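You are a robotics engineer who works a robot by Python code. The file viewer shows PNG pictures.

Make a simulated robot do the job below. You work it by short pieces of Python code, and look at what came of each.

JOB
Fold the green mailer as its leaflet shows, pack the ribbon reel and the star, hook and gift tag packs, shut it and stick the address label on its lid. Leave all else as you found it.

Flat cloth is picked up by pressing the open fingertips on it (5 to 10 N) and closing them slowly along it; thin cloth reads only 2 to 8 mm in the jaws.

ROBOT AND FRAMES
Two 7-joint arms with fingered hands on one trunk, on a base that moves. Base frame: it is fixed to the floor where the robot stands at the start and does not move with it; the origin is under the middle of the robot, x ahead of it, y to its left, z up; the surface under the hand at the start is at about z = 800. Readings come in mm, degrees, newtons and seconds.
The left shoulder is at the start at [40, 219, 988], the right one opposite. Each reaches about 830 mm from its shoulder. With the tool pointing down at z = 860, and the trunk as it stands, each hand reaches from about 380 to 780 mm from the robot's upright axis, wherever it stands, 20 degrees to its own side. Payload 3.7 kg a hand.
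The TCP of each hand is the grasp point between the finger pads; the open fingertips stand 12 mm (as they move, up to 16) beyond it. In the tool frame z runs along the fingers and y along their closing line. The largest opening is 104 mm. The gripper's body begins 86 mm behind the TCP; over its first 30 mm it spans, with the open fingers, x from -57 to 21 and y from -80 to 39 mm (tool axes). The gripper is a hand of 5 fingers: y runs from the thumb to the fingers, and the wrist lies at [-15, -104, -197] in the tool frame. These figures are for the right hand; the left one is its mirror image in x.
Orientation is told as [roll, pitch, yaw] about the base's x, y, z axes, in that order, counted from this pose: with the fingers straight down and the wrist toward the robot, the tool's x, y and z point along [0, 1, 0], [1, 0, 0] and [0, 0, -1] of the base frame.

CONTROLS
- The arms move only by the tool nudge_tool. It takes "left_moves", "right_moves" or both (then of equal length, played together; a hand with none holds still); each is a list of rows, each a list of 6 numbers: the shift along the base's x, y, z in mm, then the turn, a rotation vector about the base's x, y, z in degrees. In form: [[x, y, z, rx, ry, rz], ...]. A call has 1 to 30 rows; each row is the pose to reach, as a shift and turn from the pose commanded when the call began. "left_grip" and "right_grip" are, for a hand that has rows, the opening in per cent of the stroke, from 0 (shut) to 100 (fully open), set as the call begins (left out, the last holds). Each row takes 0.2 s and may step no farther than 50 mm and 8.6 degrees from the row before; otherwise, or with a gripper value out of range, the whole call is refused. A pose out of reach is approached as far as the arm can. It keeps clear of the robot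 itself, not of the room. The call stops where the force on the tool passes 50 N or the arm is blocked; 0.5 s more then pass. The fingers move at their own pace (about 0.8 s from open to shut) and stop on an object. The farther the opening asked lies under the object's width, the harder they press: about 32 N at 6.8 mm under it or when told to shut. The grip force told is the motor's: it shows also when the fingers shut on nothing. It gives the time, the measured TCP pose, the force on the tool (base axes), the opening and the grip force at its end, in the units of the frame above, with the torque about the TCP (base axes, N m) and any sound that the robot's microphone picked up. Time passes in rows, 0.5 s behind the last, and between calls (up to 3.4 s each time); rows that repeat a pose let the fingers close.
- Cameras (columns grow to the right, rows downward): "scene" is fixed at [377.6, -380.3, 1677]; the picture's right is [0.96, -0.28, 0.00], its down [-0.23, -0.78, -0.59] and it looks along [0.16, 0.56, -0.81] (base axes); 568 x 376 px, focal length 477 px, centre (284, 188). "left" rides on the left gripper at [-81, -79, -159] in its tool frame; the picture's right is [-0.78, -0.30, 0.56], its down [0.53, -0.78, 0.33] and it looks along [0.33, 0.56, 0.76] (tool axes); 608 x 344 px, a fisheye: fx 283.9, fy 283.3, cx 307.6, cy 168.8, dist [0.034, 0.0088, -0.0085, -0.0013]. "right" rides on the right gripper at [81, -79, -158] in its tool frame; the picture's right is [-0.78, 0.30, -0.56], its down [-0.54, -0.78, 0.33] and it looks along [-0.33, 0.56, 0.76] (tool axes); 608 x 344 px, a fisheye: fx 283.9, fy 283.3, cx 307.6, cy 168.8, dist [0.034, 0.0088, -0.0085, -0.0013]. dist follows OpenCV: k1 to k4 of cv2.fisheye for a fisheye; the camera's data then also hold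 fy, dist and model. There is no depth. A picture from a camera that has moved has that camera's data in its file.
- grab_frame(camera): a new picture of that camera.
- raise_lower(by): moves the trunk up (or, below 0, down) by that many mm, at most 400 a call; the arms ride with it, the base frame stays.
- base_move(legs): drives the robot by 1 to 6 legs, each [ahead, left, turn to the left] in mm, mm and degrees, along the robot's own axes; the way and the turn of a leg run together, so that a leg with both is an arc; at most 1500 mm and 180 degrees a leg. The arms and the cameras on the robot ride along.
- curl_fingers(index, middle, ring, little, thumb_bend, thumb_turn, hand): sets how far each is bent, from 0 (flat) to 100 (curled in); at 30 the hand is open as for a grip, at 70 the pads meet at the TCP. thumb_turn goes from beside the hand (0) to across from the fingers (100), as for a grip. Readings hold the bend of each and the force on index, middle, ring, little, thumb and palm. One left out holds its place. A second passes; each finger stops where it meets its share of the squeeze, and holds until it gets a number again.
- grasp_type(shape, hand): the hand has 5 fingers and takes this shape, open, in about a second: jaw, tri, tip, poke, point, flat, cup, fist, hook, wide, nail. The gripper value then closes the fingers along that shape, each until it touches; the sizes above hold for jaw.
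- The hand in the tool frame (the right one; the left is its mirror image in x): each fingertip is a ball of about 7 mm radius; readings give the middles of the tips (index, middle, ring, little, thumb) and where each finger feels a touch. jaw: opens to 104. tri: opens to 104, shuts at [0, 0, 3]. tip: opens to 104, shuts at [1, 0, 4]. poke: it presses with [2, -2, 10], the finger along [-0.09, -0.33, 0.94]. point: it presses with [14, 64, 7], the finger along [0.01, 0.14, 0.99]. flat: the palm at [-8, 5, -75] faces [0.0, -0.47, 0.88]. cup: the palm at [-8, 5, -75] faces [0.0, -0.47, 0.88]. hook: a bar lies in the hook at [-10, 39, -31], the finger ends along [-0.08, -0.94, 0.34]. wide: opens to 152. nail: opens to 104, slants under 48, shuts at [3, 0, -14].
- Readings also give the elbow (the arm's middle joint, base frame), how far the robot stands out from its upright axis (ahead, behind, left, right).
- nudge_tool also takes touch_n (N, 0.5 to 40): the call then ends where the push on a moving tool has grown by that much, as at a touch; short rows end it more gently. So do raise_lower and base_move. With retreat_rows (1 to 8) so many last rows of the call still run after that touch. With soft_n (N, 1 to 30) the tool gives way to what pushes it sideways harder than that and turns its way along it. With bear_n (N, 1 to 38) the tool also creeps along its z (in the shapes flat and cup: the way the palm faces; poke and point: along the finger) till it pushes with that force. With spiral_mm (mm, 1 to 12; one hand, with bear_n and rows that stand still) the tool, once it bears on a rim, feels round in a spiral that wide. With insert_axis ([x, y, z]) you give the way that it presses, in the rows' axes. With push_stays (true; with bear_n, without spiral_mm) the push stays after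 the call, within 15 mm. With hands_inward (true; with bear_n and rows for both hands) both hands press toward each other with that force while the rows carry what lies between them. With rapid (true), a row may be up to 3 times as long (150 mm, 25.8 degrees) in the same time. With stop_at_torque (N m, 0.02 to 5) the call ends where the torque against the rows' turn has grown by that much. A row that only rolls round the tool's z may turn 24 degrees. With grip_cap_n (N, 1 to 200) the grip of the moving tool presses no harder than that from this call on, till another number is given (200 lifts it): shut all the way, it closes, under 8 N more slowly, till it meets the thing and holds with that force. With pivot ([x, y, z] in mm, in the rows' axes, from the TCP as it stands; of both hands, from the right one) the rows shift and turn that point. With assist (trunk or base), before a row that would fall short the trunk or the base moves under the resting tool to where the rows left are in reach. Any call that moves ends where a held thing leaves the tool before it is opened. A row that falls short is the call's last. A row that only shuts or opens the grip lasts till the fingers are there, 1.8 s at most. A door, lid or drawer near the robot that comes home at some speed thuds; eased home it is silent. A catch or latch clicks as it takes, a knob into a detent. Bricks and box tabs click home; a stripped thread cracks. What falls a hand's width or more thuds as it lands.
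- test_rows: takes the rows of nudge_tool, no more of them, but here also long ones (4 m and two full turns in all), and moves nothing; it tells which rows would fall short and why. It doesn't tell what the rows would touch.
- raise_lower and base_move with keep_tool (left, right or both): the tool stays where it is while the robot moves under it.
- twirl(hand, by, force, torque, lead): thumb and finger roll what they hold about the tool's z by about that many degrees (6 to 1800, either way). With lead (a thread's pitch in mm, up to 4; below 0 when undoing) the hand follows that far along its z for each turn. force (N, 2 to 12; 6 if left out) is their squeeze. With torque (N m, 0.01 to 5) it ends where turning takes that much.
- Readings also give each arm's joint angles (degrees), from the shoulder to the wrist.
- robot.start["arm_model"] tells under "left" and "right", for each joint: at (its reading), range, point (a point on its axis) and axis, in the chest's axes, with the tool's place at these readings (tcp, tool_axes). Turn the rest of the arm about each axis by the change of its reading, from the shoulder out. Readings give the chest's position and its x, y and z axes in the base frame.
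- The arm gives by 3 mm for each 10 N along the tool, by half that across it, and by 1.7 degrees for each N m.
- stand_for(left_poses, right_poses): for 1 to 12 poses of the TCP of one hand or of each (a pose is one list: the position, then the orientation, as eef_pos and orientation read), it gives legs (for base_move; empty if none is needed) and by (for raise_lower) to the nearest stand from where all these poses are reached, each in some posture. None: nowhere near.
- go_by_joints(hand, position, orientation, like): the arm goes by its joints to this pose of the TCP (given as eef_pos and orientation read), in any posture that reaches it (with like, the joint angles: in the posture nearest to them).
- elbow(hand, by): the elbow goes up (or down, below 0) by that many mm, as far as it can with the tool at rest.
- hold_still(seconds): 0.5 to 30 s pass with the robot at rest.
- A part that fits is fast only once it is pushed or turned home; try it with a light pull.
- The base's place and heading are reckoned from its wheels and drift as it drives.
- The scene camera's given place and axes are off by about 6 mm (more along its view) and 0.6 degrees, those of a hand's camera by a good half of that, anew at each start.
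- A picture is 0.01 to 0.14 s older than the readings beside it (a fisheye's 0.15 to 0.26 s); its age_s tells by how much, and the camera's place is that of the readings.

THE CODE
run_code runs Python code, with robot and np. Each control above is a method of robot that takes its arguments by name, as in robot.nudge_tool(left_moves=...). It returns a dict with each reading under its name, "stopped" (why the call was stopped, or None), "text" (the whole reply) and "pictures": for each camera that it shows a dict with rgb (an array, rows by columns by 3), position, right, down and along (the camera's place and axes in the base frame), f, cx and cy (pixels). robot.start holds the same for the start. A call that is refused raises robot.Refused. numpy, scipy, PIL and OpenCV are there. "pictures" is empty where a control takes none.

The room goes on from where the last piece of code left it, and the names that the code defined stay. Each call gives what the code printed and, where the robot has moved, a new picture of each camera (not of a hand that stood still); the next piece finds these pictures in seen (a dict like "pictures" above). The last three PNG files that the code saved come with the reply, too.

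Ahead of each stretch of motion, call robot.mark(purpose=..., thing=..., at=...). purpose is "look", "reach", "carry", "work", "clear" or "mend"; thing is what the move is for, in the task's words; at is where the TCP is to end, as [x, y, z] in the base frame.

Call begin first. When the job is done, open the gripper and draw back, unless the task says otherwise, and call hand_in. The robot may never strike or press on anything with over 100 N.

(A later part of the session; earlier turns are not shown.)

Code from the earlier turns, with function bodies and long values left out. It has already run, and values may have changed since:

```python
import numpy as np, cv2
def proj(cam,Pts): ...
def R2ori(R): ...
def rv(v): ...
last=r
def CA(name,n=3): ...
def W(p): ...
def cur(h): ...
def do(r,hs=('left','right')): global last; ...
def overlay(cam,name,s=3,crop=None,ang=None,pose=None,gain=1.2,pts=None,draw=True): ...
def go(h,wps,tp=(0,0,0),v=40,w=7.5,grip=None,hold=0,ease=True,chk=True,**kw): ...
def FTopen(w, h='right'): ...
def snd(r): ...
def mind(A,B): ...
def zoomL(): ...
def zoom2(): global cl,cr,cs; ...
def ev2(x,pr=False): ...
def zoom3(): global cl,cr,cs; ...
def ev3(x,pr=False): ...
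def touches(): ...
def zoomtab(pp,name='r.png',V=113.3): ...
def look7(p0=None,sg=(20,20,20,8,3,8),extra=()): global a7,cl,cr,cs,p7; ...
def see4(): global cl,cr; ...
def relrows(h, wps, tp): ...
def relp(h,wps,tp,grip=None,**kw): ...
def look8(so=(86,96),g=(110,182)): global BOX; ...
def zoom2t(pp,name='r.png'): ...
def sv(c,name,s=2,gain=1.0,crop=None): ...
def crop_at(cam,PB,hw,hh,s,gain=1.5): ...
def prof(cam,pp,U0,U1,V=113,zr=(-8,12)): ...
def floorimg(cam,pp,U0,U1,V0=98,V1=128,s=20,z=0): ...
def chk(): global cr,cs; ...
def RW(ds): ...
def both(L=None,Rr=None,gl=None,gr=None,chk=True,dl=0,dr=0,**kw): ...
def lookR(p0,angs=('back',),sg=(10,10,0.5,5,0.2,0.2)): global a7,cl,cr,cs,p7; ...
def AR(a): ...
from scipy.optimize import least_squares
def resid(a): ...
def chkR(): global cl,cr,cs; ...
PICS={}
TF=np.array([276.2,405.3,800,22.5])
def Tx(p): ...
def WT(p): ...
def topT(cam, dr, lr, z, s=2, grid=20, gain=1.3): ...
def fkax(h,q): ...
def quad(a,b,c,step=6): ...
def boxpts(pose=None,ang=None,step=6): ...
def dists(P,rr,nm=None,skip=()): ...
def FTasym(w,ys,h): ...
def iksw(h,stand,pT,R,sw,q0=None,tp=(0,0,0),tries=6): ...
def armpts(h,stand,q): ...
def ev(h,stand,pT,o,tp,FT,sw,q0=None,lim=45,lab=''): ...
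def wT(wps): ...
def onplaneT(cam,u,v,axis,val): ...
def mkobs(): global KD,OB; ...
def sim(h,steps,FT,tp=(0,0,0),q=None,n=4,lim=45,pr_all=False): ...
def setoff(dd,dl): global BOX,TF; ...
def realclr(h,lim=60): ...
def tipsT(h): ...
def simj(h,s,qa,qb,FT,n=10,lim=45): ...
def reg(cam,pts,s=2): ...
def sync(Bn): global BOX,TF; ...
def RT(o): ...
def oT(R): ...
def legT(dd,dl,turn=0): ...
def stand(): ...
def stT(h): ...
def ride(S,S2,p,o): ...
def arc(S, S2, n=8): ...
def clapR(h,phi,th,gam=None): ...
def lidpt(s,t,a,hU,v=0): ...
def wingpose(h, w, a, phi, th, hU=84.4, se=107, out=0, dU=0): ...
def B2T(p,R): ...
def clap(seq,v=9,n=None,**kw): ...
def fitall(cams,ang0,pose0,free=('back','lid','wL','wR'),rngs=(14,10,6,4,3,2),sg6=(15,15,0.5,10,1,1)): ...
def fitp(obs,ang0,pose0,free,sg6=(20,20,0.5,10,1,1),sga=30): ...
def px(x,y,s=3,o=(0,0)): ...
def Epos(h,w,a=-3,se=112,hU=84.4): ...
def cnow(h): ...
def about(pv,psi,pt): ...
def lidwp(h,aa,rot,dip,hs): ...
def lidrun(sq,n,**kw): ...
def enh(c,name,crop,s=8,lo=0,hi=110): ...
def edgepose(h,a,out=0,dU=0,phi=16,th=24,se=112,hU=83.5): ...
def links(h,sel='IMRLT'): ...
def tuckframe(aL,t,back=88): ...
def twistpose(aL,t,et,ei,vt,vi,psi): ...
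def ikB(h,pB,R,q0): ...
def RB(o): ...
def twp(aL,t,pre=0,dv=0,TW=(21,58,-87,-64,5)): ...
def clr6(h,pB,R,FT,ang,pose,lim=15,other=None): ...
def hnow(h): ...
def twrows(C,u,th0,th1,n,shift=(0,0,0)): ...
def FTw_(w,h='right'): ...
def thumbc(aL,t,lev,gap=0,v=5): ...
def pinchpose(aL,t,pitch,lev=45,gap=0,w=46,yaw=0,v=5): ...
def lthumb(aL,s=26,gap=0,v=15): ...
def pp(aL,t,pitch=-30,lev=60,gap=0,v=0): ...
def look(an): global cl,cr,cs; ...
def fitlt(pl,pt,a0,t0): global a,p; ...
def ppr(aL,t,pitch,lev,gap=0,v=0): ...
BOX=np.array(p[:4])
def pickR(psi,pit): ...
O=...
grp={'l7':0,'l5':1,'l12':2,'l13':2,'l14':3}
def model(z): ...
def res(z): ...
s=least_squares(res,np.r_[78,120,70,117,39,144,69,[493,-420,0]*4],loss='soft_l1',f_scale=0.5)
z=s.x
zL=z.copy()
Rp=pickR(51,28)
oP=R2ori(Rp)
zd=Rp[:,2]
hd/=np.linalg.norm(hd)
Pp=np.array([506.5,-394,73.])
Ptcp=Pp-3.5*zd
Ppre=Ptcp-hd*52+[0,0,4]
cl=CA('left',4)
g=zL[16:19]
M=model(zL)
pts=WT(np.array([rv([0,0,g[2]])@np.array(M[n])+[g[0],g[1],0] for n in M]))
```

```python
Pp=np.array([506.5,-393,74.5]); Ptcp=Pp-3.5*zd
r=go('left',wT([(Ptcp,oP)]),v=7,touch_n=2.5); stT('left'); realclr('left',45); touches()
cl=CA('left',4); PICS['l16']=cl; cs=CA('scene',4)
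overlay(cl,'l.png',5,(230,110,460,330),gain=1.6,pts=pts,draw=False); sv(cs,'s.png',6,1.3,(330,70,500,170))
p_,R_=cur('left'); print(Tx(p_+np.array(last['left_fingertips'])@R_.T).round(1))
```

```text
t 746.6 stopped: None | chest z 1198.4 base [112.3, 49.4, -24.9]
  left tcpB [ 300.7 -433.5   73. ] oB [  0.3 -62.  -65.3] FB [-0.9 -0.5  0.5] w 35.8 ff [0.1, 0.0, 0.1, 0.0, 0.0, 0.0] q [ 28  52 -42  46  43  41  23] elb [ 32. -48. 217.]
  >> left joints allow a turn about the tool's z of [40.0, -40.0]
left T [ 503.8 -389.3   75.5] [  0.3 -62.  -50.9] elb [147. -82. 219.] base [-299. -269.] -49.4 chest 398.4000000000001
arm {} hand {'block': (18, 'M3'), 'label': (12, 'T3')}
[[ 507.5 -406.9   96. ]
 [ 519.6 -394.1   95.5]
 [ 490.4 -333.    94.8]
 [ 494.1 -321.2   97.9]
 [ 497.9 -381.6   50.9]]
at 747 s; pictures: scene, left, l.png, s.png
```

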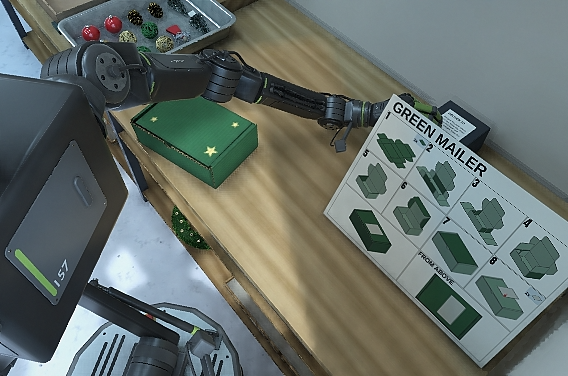

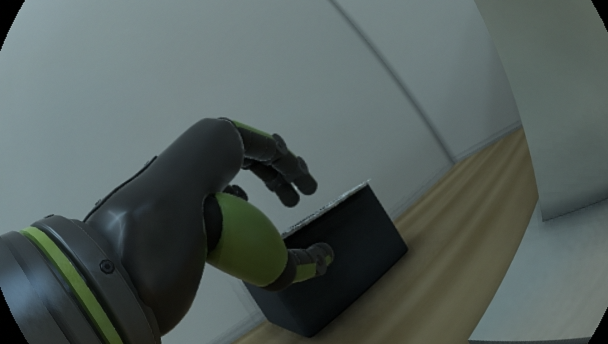

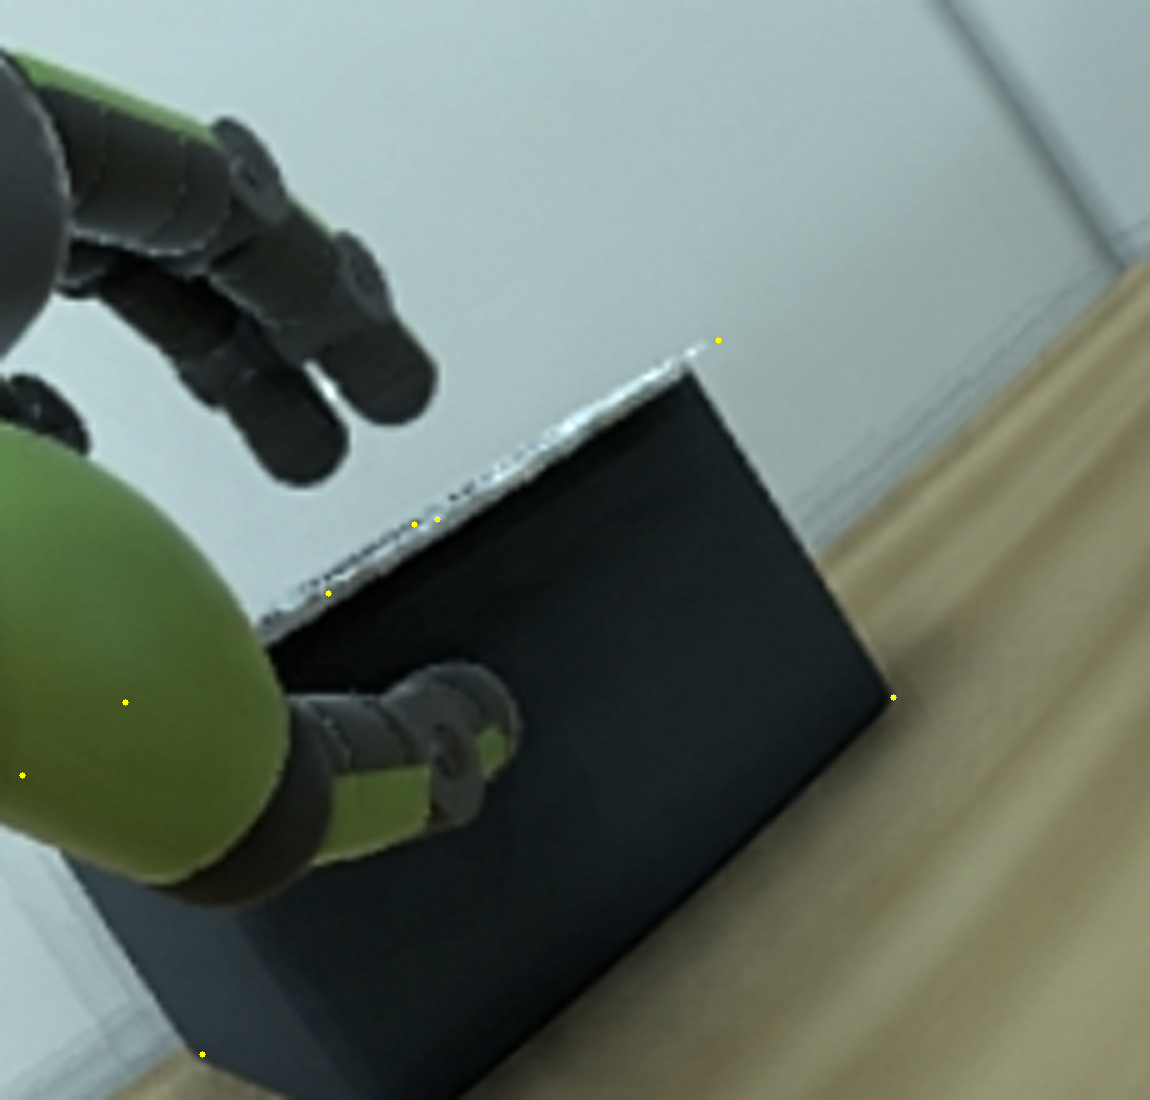

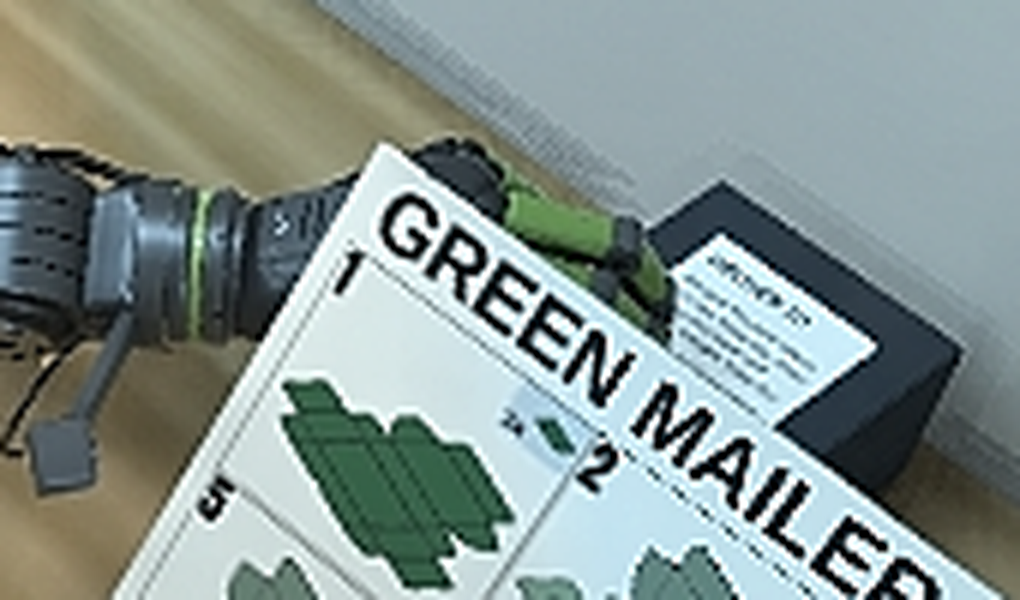

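```python
robot.mark(purpose='reach',thing='address label',at=np.round(last['left_eef_pos']).tolist())
r=do(robot.nudge_tool(left_moves=[[0,0,0,0,0,0]]*3,left_grip=0,grip_cap_n=6),('left',)); touches(); snd(r)
print(r['left_gripper_force'],np.array(last['left_fingertips']).round(1))
cl=CA('left',4); cs=CA('scene',4)
overlay(cl,'l.png',5,(230,110,460,330),gain=1.6,pts=pts,draw=False); sv(cs,'s.png',6,1.3,(330,70,500,170))
```

```text
t 749.3 stopped: None | chest z 1198.5 base [112.3, 49.4, -24.9]
  left tcpB [ 300.5 -435.    74. ] oB [  0.3 -62.  -65.2] FB [ 0.8 -2.5  2.6] w 2.2 ff [2.5, 3.6, 0.0, 0.0, 3.2, 0.0] q [ 28  52 -42  46  43  41  23] elb [ 32. -48. 217.]
  >> left_mean force [0.52, 0.11, 0.84]
  >> left_touch [[-9.3, 2.1, 6.6], [9.0, 4.3, 4.6], None, None, [-1.1, -0.2, 0.1]]
  >> right_mean force [0.05, -0.05, 0.01]
  >> left joints allow a turn about the tool's z of [40.0, -40.0]
left touch [[295.0, -445.1, 72.7], [311.3, -436.7, 75.7], None, None, [299.5, -435.4, 73.8]]
SOUND: [] []
6.2 [[ -9.5   7.    4.2]
 [  7.2   8.4   3.8]
 [ 24.8  -7.1 -62.7]
 [ 36.4  -6.5 -68.2]
 [ -0.7  -5.7   1.4]]
at 749 s; pictures: scene, left, l.png, s.png
```

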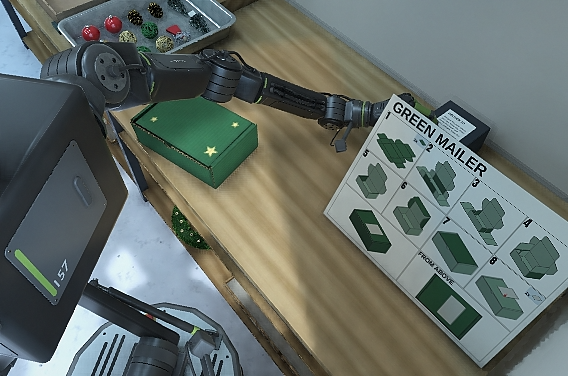

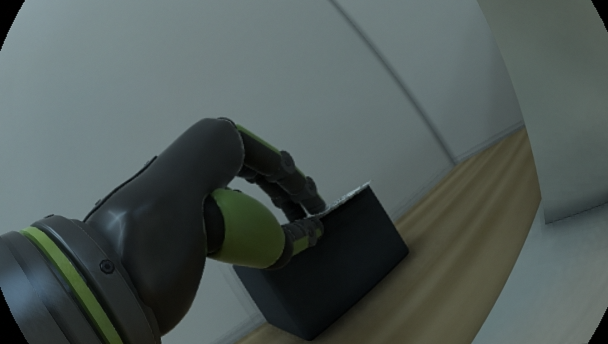

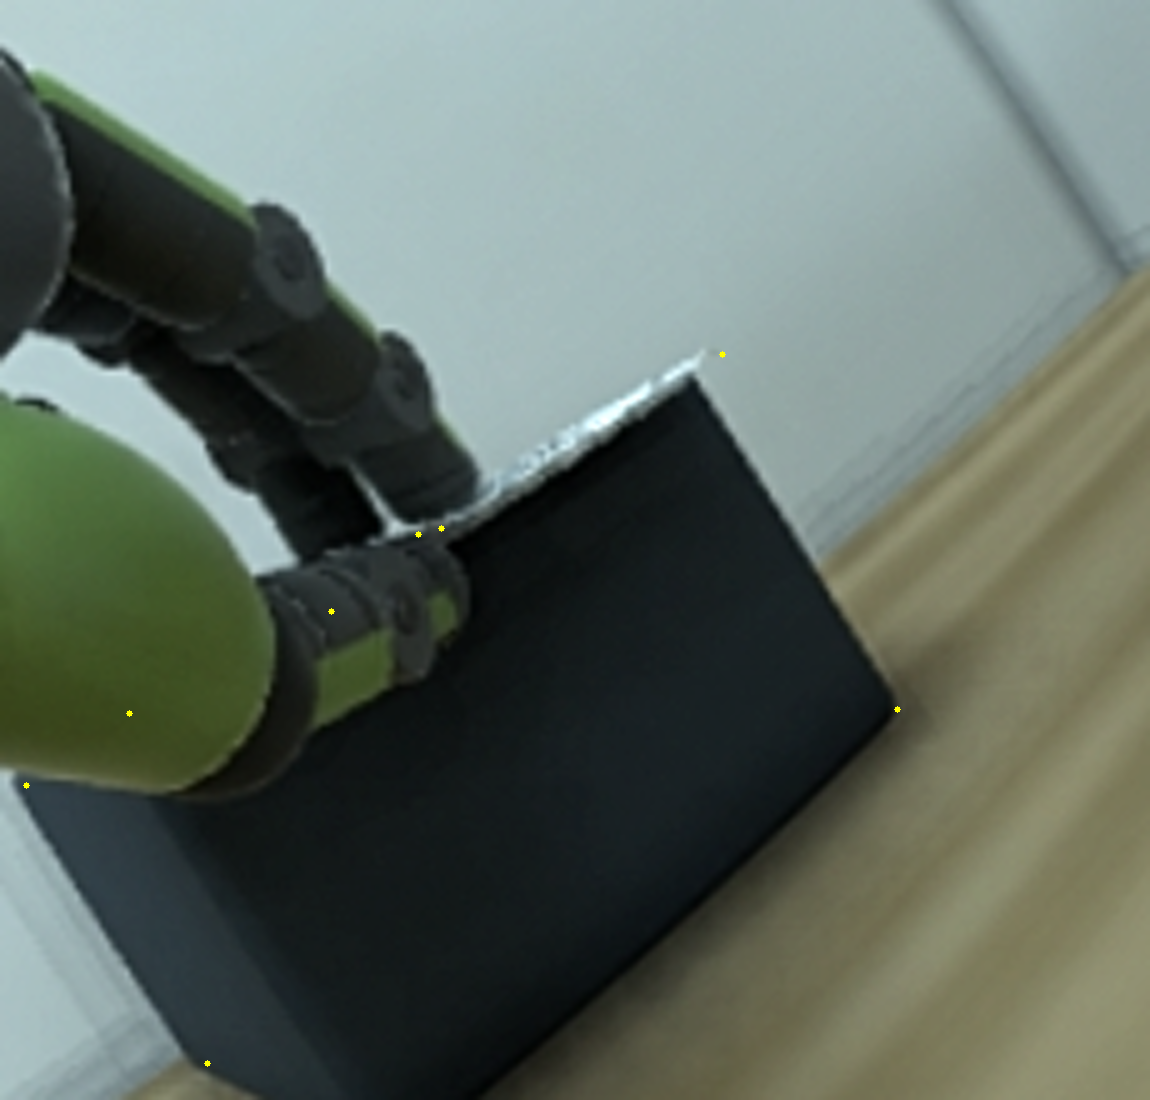

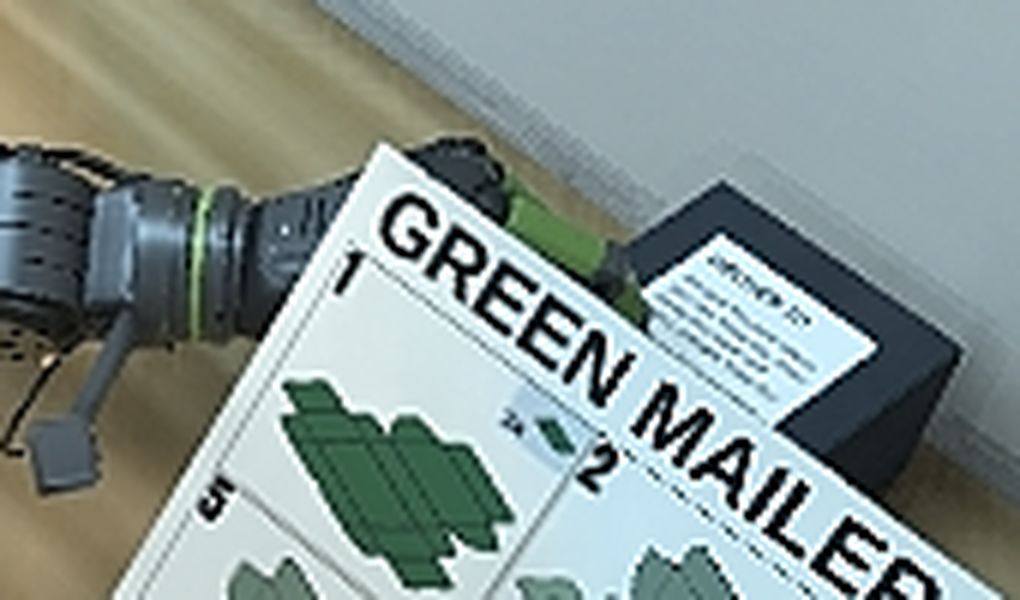

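```python
def relT(h,ds,grip=None,**kw):
    Rt=rv([0,0,TF[3]]); rows=[np.r_[Rt@np.array(d[:3],float),Rt@np.array(d[3:6] if len(d)>3 else [0,0,0],float)].round(2).tolist() for d in ds]
    a_={h+'_moves':rows}
    if grip is not None: a_[h+'_grip']=grip
    return do(robot.nudge_tool(**a_,**kw),(h,))
robot.mark(purpose='work',thing='address label',at=WT(Ptcp+[15,0,75]).round().tolist())
r=relT('left',[[0,0,2],[0.3,0,6],[0.8,0,11],[1.5,0,16],[2.5,0,21]],grip=0,grip_cap_n=12,touch_n=7); touches(); snd(r)
print(r['left_gripper_force'],np.array(r['left_ft_force'])@rv([0,0,TF[3]]),r['left_ft_torque'])
cl=CA('left',4); cs=CA('scene',4)
overlay(cl,'l.png',5,(230,110,460,330),gain=1.6,pts=pts,draw=False); sv(cs,'s.png',6,1.3,(330,70,500,170))
```

```text
t 750.9 stopped: stopped in row 5 (left hand): the force on the tool changed by as much as was asked; the commanded pose now lies on the row's line, as far along as the tool got | chest z 1198.2 base [112.2, 49.4, -24.9]
  left tcpB [ 300.6 -433.5   84.4] oB [  0.1 -62.1 -65.1] FB [-0.   0.3 -3.6] w 0.0 ff [5.0, 3.0, 0.1, 0.0, 10.5, 0.0] q [ 26  53 -41  50  44  39  22] elb [ 37. -40. 224.]
  >> left_touch [[-8.0, -2.3, 4.1], [9.3, -2.1, 2.1], None, None, [1.6, -4.9, 4.4]]
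  >> left joints allow a turn about the tool's z of [50.0, -40.0]
  >> stopped in row 5 (left hand) the force on the tool changed by as much as was asked; the commanded pose now lies on the row's line, as far along as the tool got
left touch [[294.4, -439.2, 80.5], [309.4, -430.3, 81.6], None, None, [302.7, -434.3, 78.0]]
SOUND: [] []
12.0 [-0.1  0.3 -3.6] [0.01, 0.0, 0.01]
at 751 s; pictures: scene, left, l.png, s.png
```

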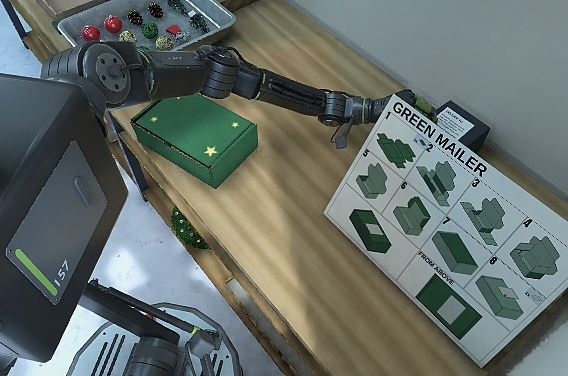

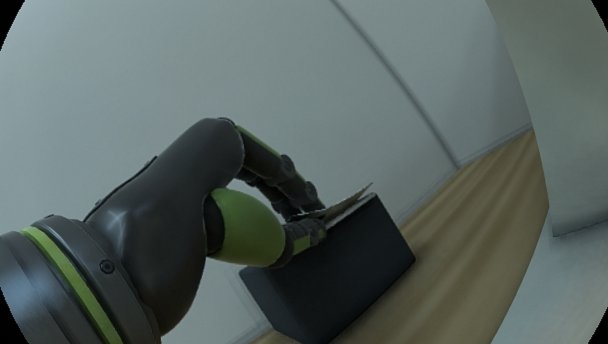

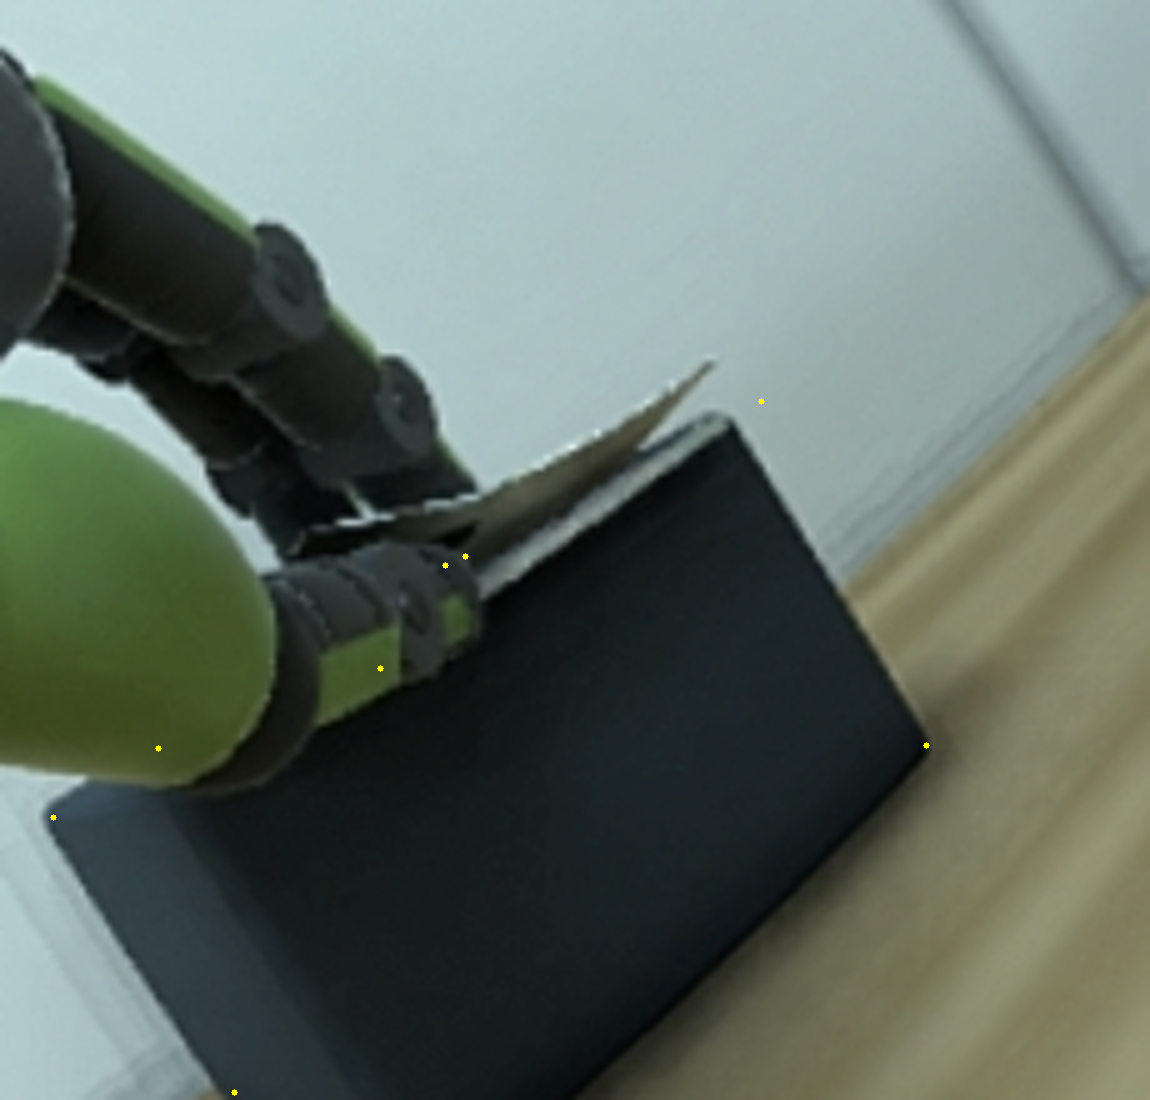

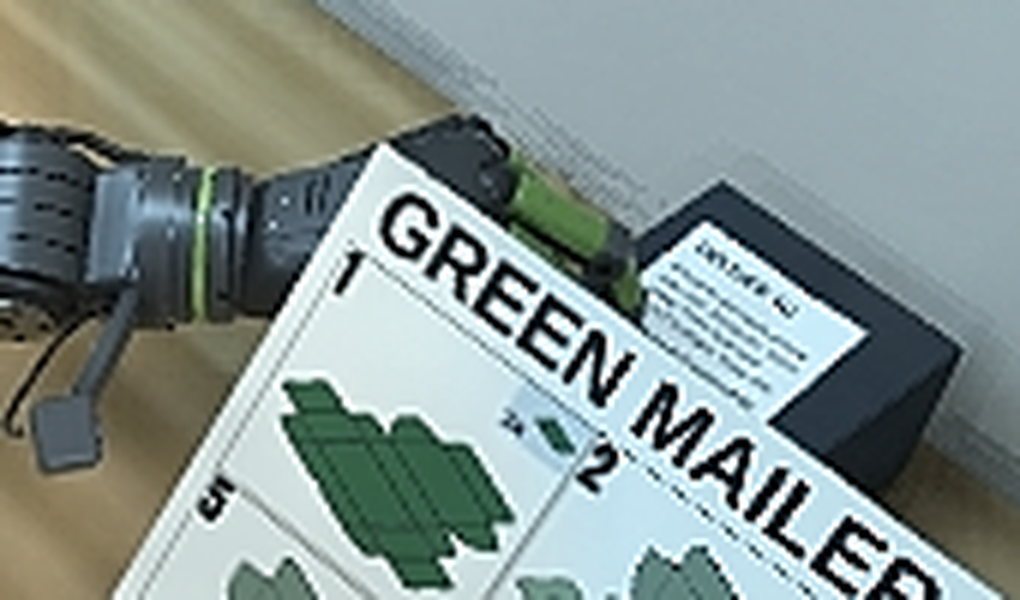

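```python
r=relT('left',[[0.5,0,2],[1.5,-0.5,5],[2.7,-1,8],[4,-1.5,11],[5.3,-2,14],[6.6,-2.5,17],[8,-3,20]],touch_n=7); touches(); snd(r); stT('left')
print(r['left_gripper_force'],np.array(r['left_ft_force'])@rv([0,0,TF[3]]),r['left_ft_torque'])
cl=CA('left',4); cs=CA('scene',4)
overlay(cl,'l.png',5,(230,110,460,330),gain=1.8,pts=pts,draw=False); sv(cs,'s.png',6,1.3,(330,70,500,170))
```

```text
t 752.7 stopped: stopped in row 6 (left hand): the force on the tool changed by as much as was asked; the commanded pose now lies on the row's line, as far along as the tool got | chest z 1197.7 base [112.3, 49.4, -24.9]
  left tcpB [ 303.8 -436.    89.1] oB [ -0.1 -61.5 -64.8] FB [-1.5  1.1 -9. ] w 0.0 ff [2.3, 1.3, 0.0, 0.1, 14.0, 0.1] q [ 26  54 -40  51  44  37  22] elb [ 40. -36. 228.]
  >> left_touch [[-8.1, -4.2, 3.1], [10.3, -4.4, 1.9], None, None, [3.8, -10.2, 9.6]]
  >> left joints allow a turn about the tool's z of [50.0, -40.0]
  >> stopped in row 6 (left hand) the force on the tool changed by as much as was asked; the commanded pose now lies on the row's line, as far along as the tool got
left touch [[296.8, -440.1, 84.0], [313.0, -431.2, 84.3], None, None, [308.8, -437.6, 75.6]]
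SOUND: [] []
left T [ 507.5 -391.    91.6] [ -0.1 -61.5 -50.4] elb [153. -69. 230.] base [-299. -269.] -49.4 chest 397.70000000000005
11.4 [-1.8  0.7 -9. ] [-0.02, 0.07, 0.01]
at 753 s; pictures: scene, left, l.png, s.png
```

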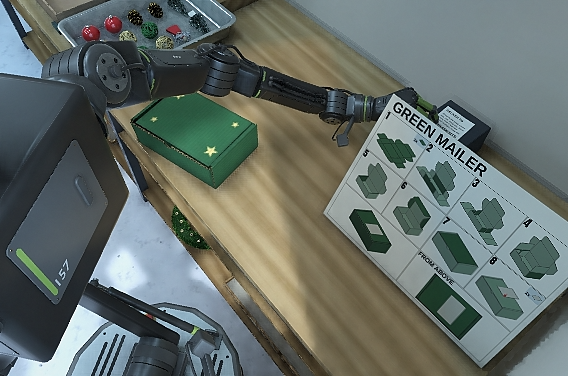

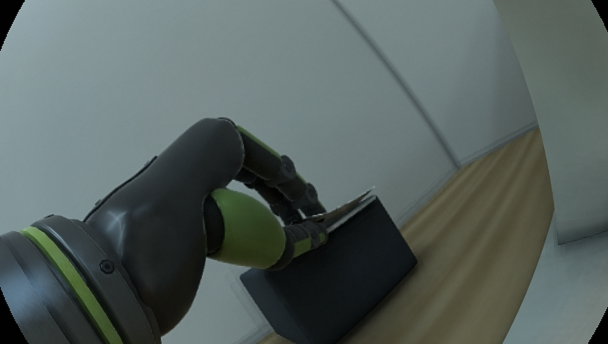

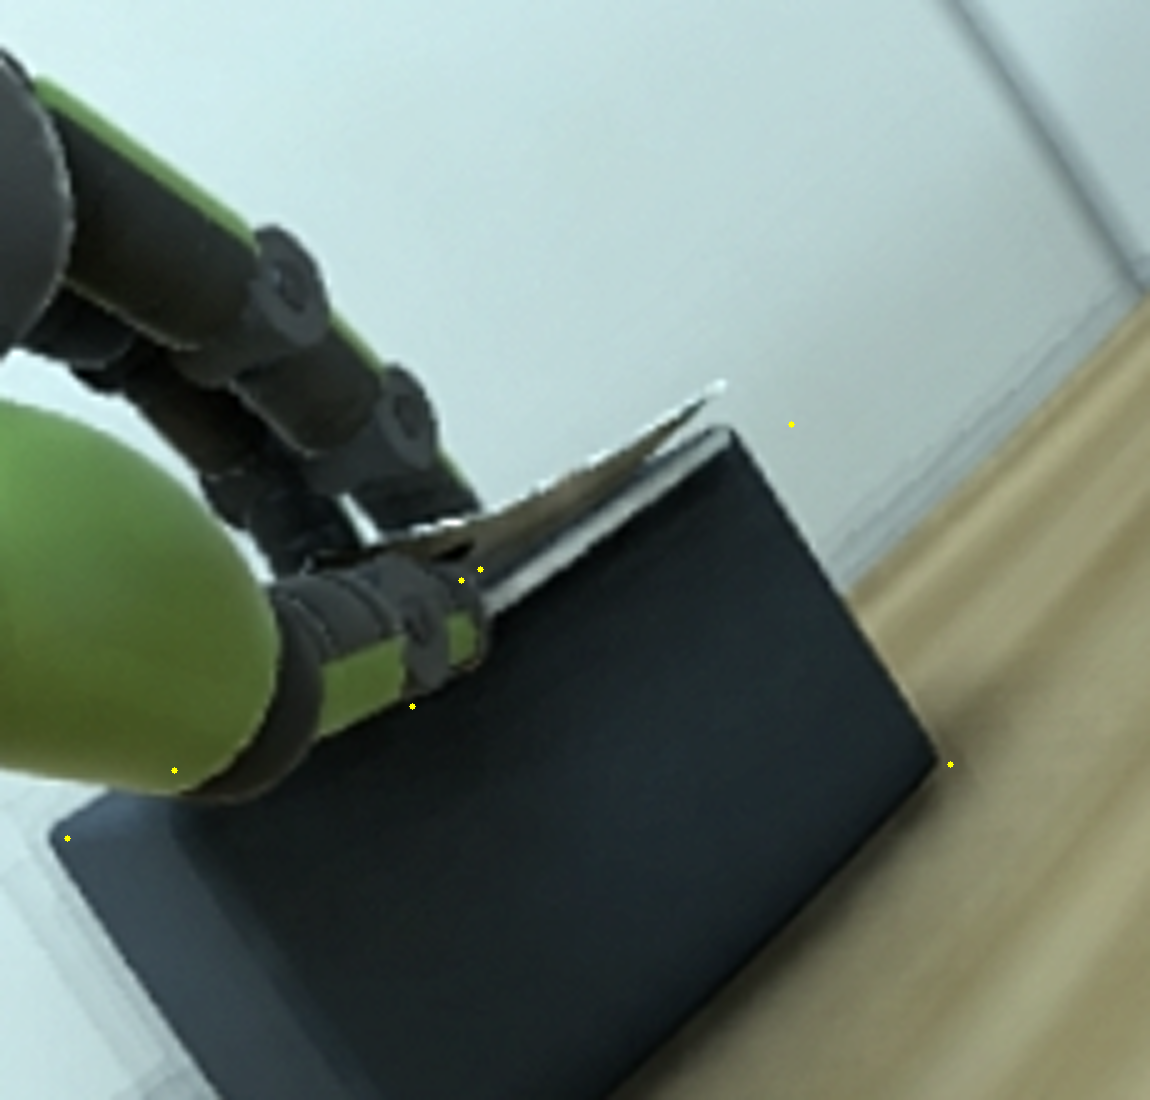

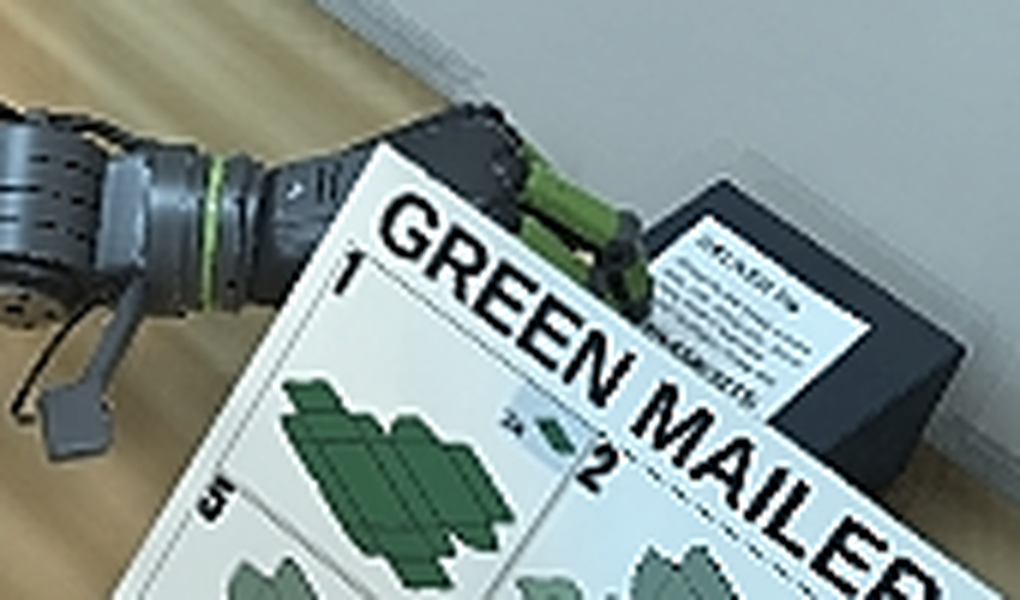

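```python
robot.mark(purpose='mend',thing='address label',at=(cur('left')[0]+rv([0,0,TF[3]])@[-18,8,6]).round().tolist())
r=relT('left',[[-1,0.3,-4],[-3,1,-8],[-7,3,-10],[-12,5,-8],[-16,7,-2],[-18,8,6]]); touches(); snd(r); stT('left')
print(r['left_gripper_force'],np.array(r['left_ft_force'])@rv([0,0,TF[3]]),r['left_ft_torque'])
cl=CA('left',4); cs=CA('scene',4)
overlay(cl,'l.png',5,(230,110,460,330),gain=1.8,pts=pts,draw=False); sv(cs,'s.png',6,1.3,(330,70,500,170))
```

```text
t 754.2 stopped: None | chest z 1197.2 base [112.3, 49.4, -24.9]
  left tcpB [ 287.6 -424.    97.1] oB [ -0.  -61.9 -64.9] FB [0.2 0.6 0.5] w 0.0 ff [5.7, 4.3, 0.0, 0.1, 9.8, 0.1] q [ 20  56 -35  60  49  35  17] elb [ 36. -10. 227.]
  >> left_touch [[-8.1, -0.2, 3.9], [9.0, -2.2, 1.8], None, None, [-1.8, -1.7, 3.1]]
  >> left joints allow a turn about the tool's z of [250.0, -30.0]
left touch [[281.6, -430.5, 95.1], [295.9, -420.7, 94.3], None, None, [286.7, -426.5, 94.2]]
SOUND: [] []
left T [ 488.7 -383.4   99.6] [  0.  -61.9 -50.5] elb [142. -45. 230.] base [-299. -269.] -49.4 chest 397.20000000000005
11.8 [0.1 0.6 0.5] [0.03, -0.01, 0.02]
at 754 s; pictures: scene, left, l.png, s.png
```

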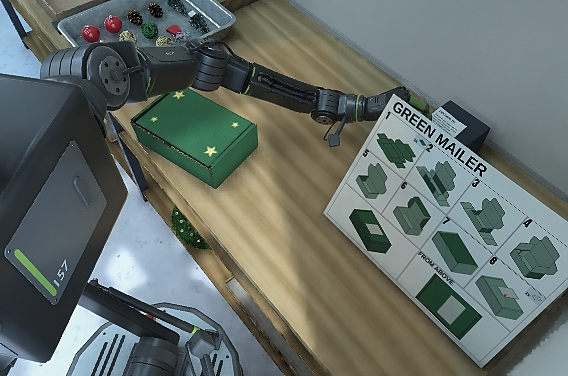

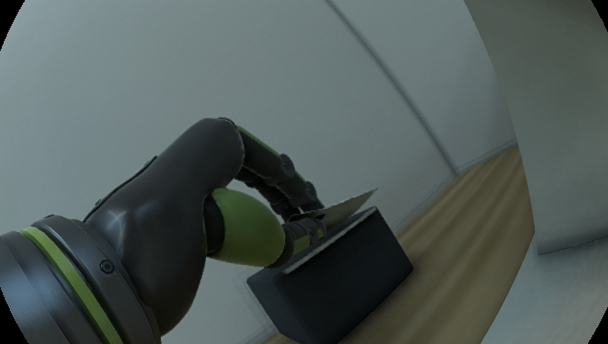

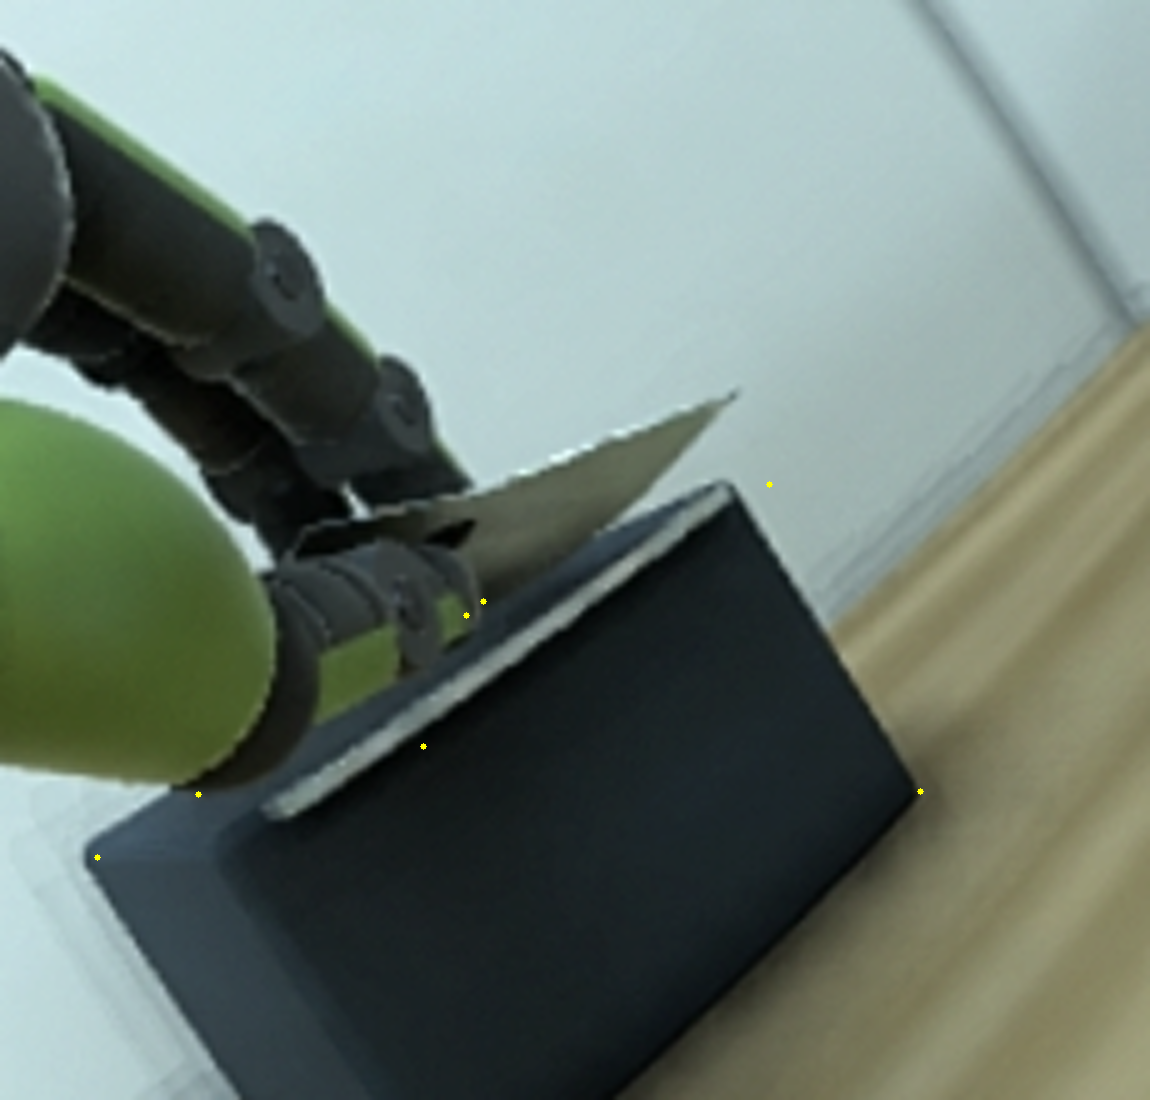

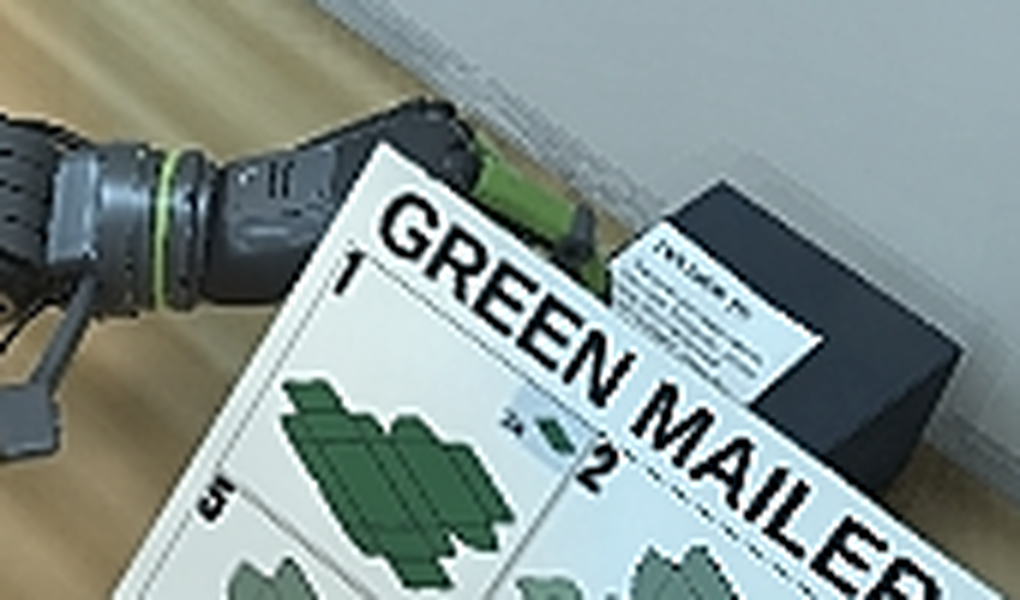

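```python
pl=Tx(cur('left')[0]); Pm2=np.array([425,-290,175.])
robot.mark(purpose='carry',thing='address label',at=WT(Pm2).round().tolist())
r=go('left',wT([(pl+[-4,4,35],oP),(pl+[-22,35,68],oP),(Pm2,oP)]),v=20); touches(); stT('left')
cl=CA('left',4); cs=CA('scene',4); PICS['l17']=cl
sv(cl,'l.png',5,1.8,(230,110,460,330)); sv(cs,'s.png',6,1.3,(310,50,480,170))
```

```text
t 756.4 stopped: None | chest z 1199.8 base [112.3, 49.4, -24.9]
  left tcpB [ 248.7 -318.6  172.9] oB [ -0.1 -62.1 -65.7] FB [-1.3 -0.3 -0.1] w 0.0 ff [5.8, 4.3, 0.0, 0.0, 9.9, 0.0] q [-31  88 -12  90  86  53   1] elb [ 58.  73. 378.]
  >> left_touch [[-9.3, -2.3, 4.3], [9.2, -2.1, 1.6], None, None, [-0.9, -3.5, 2.7]]
  >> left joints allow a turn about the tool's z of [250.0, -70.0]
left touch [[241.4, -324.9, 168.9], [257.3, -315.2, 170.3], None, None, [248.2, -319.6, 168.6]]
left T [ 424.9 -291.   175.4] [ -0.1 -62.1 -51.3] elb [143.  41. 380.] base [-299. -269.] -49.4 chest 399.79999999999995
at 756 s; pictures: scene, left, l.png, s.png
```

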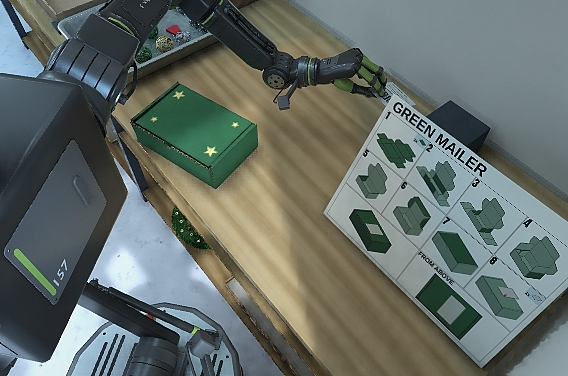

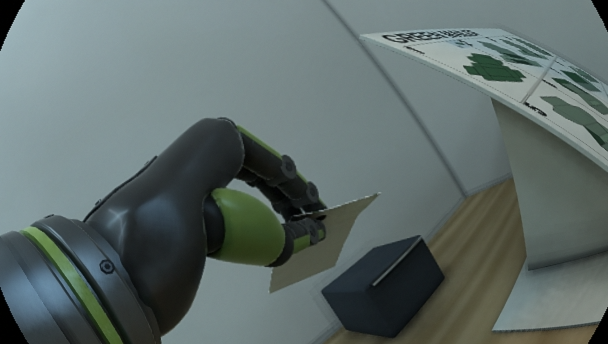

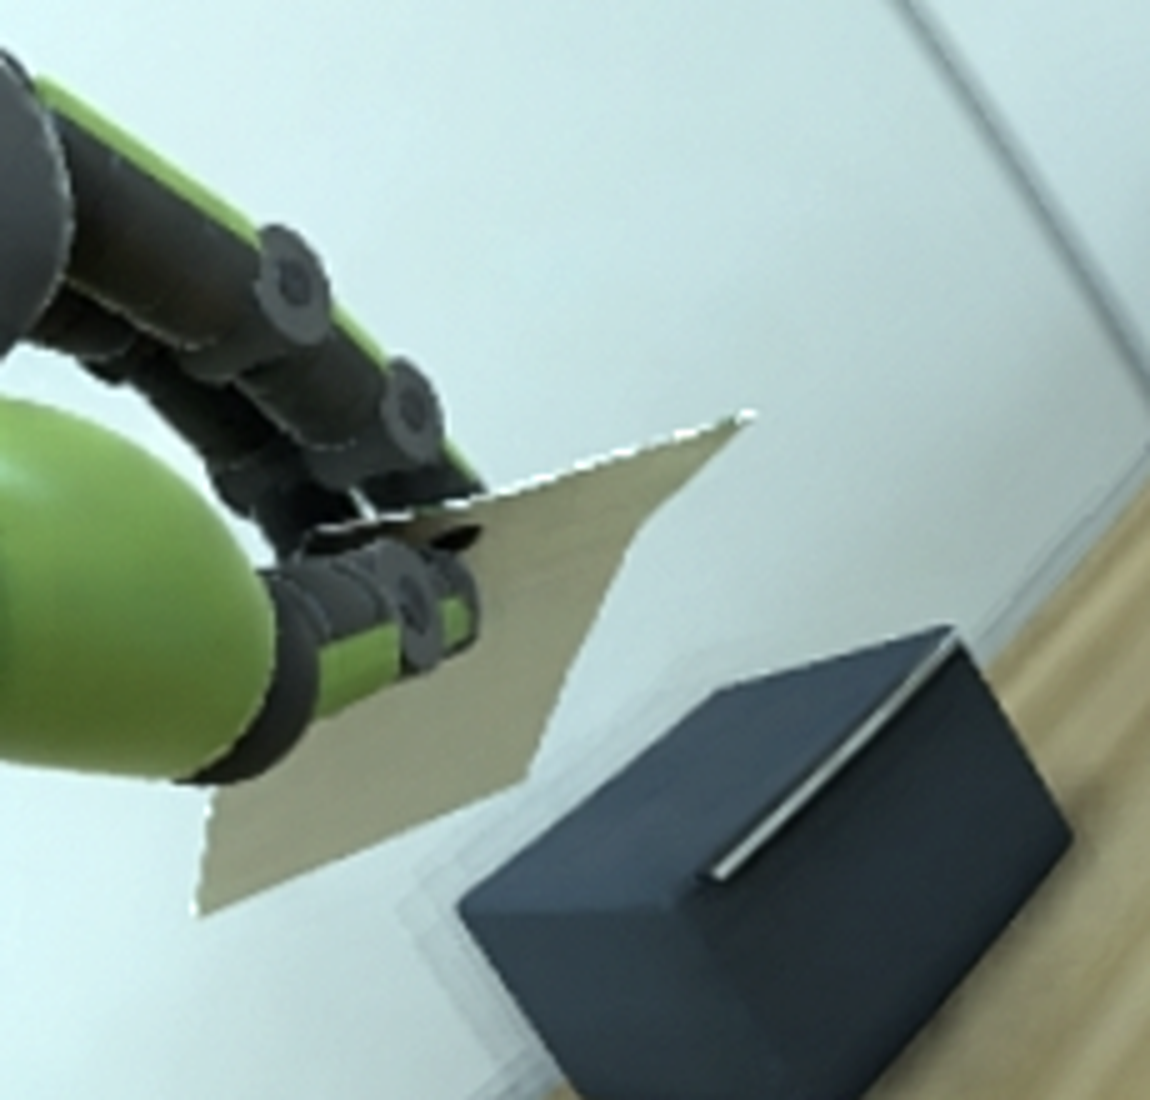

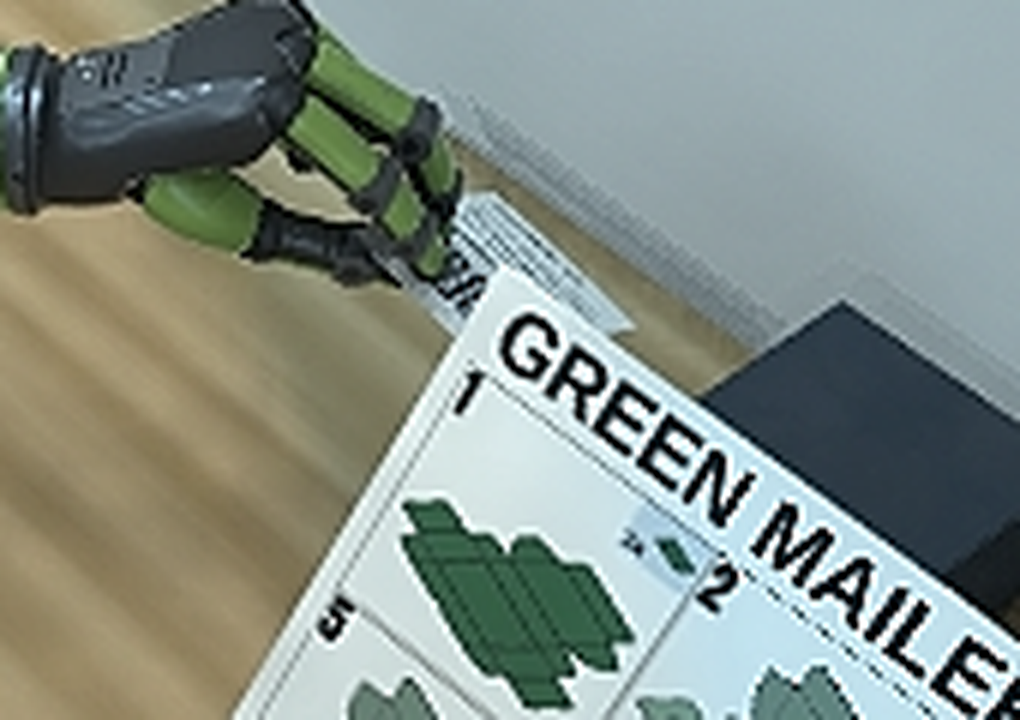

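```python
S=stand(); pl=Tx(cur('left')[0]); ol=oT(cur('left')[1]); pr=Tx(cur('right')[0]); orr=oT(cur('right')[1])
yb=BOX[3]-TF[3]
PLf=Tx(W([-45,3,103])); oLf=[0,-62,-51+yb]; PRf=Tx(W([28,-28,90])); oRf=[15,-15,45+yb]
print(PLf,PRf)
for S3 in [(-400,-190,-27,S[3]),(-420,-160,-20,S[3]),(-400,-140,-10,S[3])]:
    print('==',S3); v_,SS=arc(S,S3,2); print(v_)
    a1,o1=ride(S,S3,pl,ol); a2_,o2=ride(S,S3,pr,orr)
    sim('left',[(S,pl,ol),(S3,a1,o1),(S3,PLf+[20,0,70],oLf),(S3,PLf,oLf)],FTopen(2,'left'))
    sim('right',[(S,pr,orr),(S3,a2_,o2),(S3,PRf+[0,-90,60],oRf),(S3,PRf,oRf)],FTopen(2))
```

```text
[ 60.5 -52.4 105.5] [138.9 -64.3  92.5]
== (-400, -190, -27, 399.8)
[-132.    -4.7]
[273  63 175] [  0 -62 -29] q [-28  86 -13  89  84  51   2] e0 D463 elb [-118  266  370] {}
[ 81 -52 175] [  0 -62 -37] q [-32  98 -36 128  94  78 -30] e0 D305 elb [-95 253 421] {}
[ 61 -52 105] [  0 -62 -37] q [-31  80 -37 118  82  70 -31] e0 D351 elb [-145  272  335] {'boxH': (12, 'T1')}
[ -78 -507  150] [ 0 -8 -6] q [ 30  40 -35 132  32 -84  34] e0 D286 elb [-430 -639  190] {}
[ 139 -154  152] [ 15 -15  59] q [ 69 -23 -58  30  93 -63 -47] e0 D599 elb [-161 -403  310] {}
[139 -64  92] [ 15 -15  59] q [ 69 -23 -90  39 117 -36 -44] e30 D588 elb [-165 -397  297] {'boxH': (3, 'R3')}
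== (-420, -160, -20, 399.8)
[-166.6   16.7]
[217 174 175] [  0 -62 -22] q [-26  87 -16  89  85  51   2] e0 D463 elb [-195  326  372] {}
[ 81 -52 175] [  0 -62 -37] q [-20  74 -23 124  92  42 -38] e0 D320 elb [-219  321  307] {}
[ 61 -52 105] [  0 -62 -37] q [-18  65 -32 115  77  45 -32] e0 D362 elb [-239  307  259] {'boxH': (12, 'T1')}
[ -62 -435  150] [ 0 -8  1] q [ 30  40 -35 132  32 -84  34] e0 D286 elb [-395 -610  190] {}
[ 139 -154  152] [ 15 -15  59] q [ 64 -15 -38  38  75 -71 -46] e0 D590 elb [-165 -385  281] {}
[139 -64  92] [ 15 -15  59] q [ 72 -23 -89  22 129 -47 -55] e8 D606 elb [-157 -339  313] {'boxH': (3, 'R3')}
== (-400, -140, -10, 399.8)
[-158.3   59.3]
[170 299 175] [  0 -62 -12] q [-23  87 -19  89  85  52   2] e0 D463 elb [-261  378  374] {}
[ 81 -52 175] [  0 -62 -37] q [ -1  58 -33 123  96  24 -52] e0 D326 elb [-265  323  222] {}
[ 61 -52 105] [  0 -62 -37] q [ -2  55 -43 114  75  32 -37] e0 D366 elb [-273  314  207] {'boxH': (12, 'T1')}
[   1 -349  150] [ 0 -8 11] q [ 30  40 -35 132  32 -84  34] e0 D286 elb [-298 -578  190] {}
[ 139 -154  152] [ 15 -15  59] q [ 54   5 -38  67  75 -72 -31] e0 D531 elb [-142 -423  225] {}
[139 -64  92] [ 15 -15  59] q [ 52  -7 -43  55  70 -62 -35] e0 D560 elb [-141 -359  217] {'boxH': (3, 'R3')}
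at 756 s; pictures: none, as the robot has not moved
```

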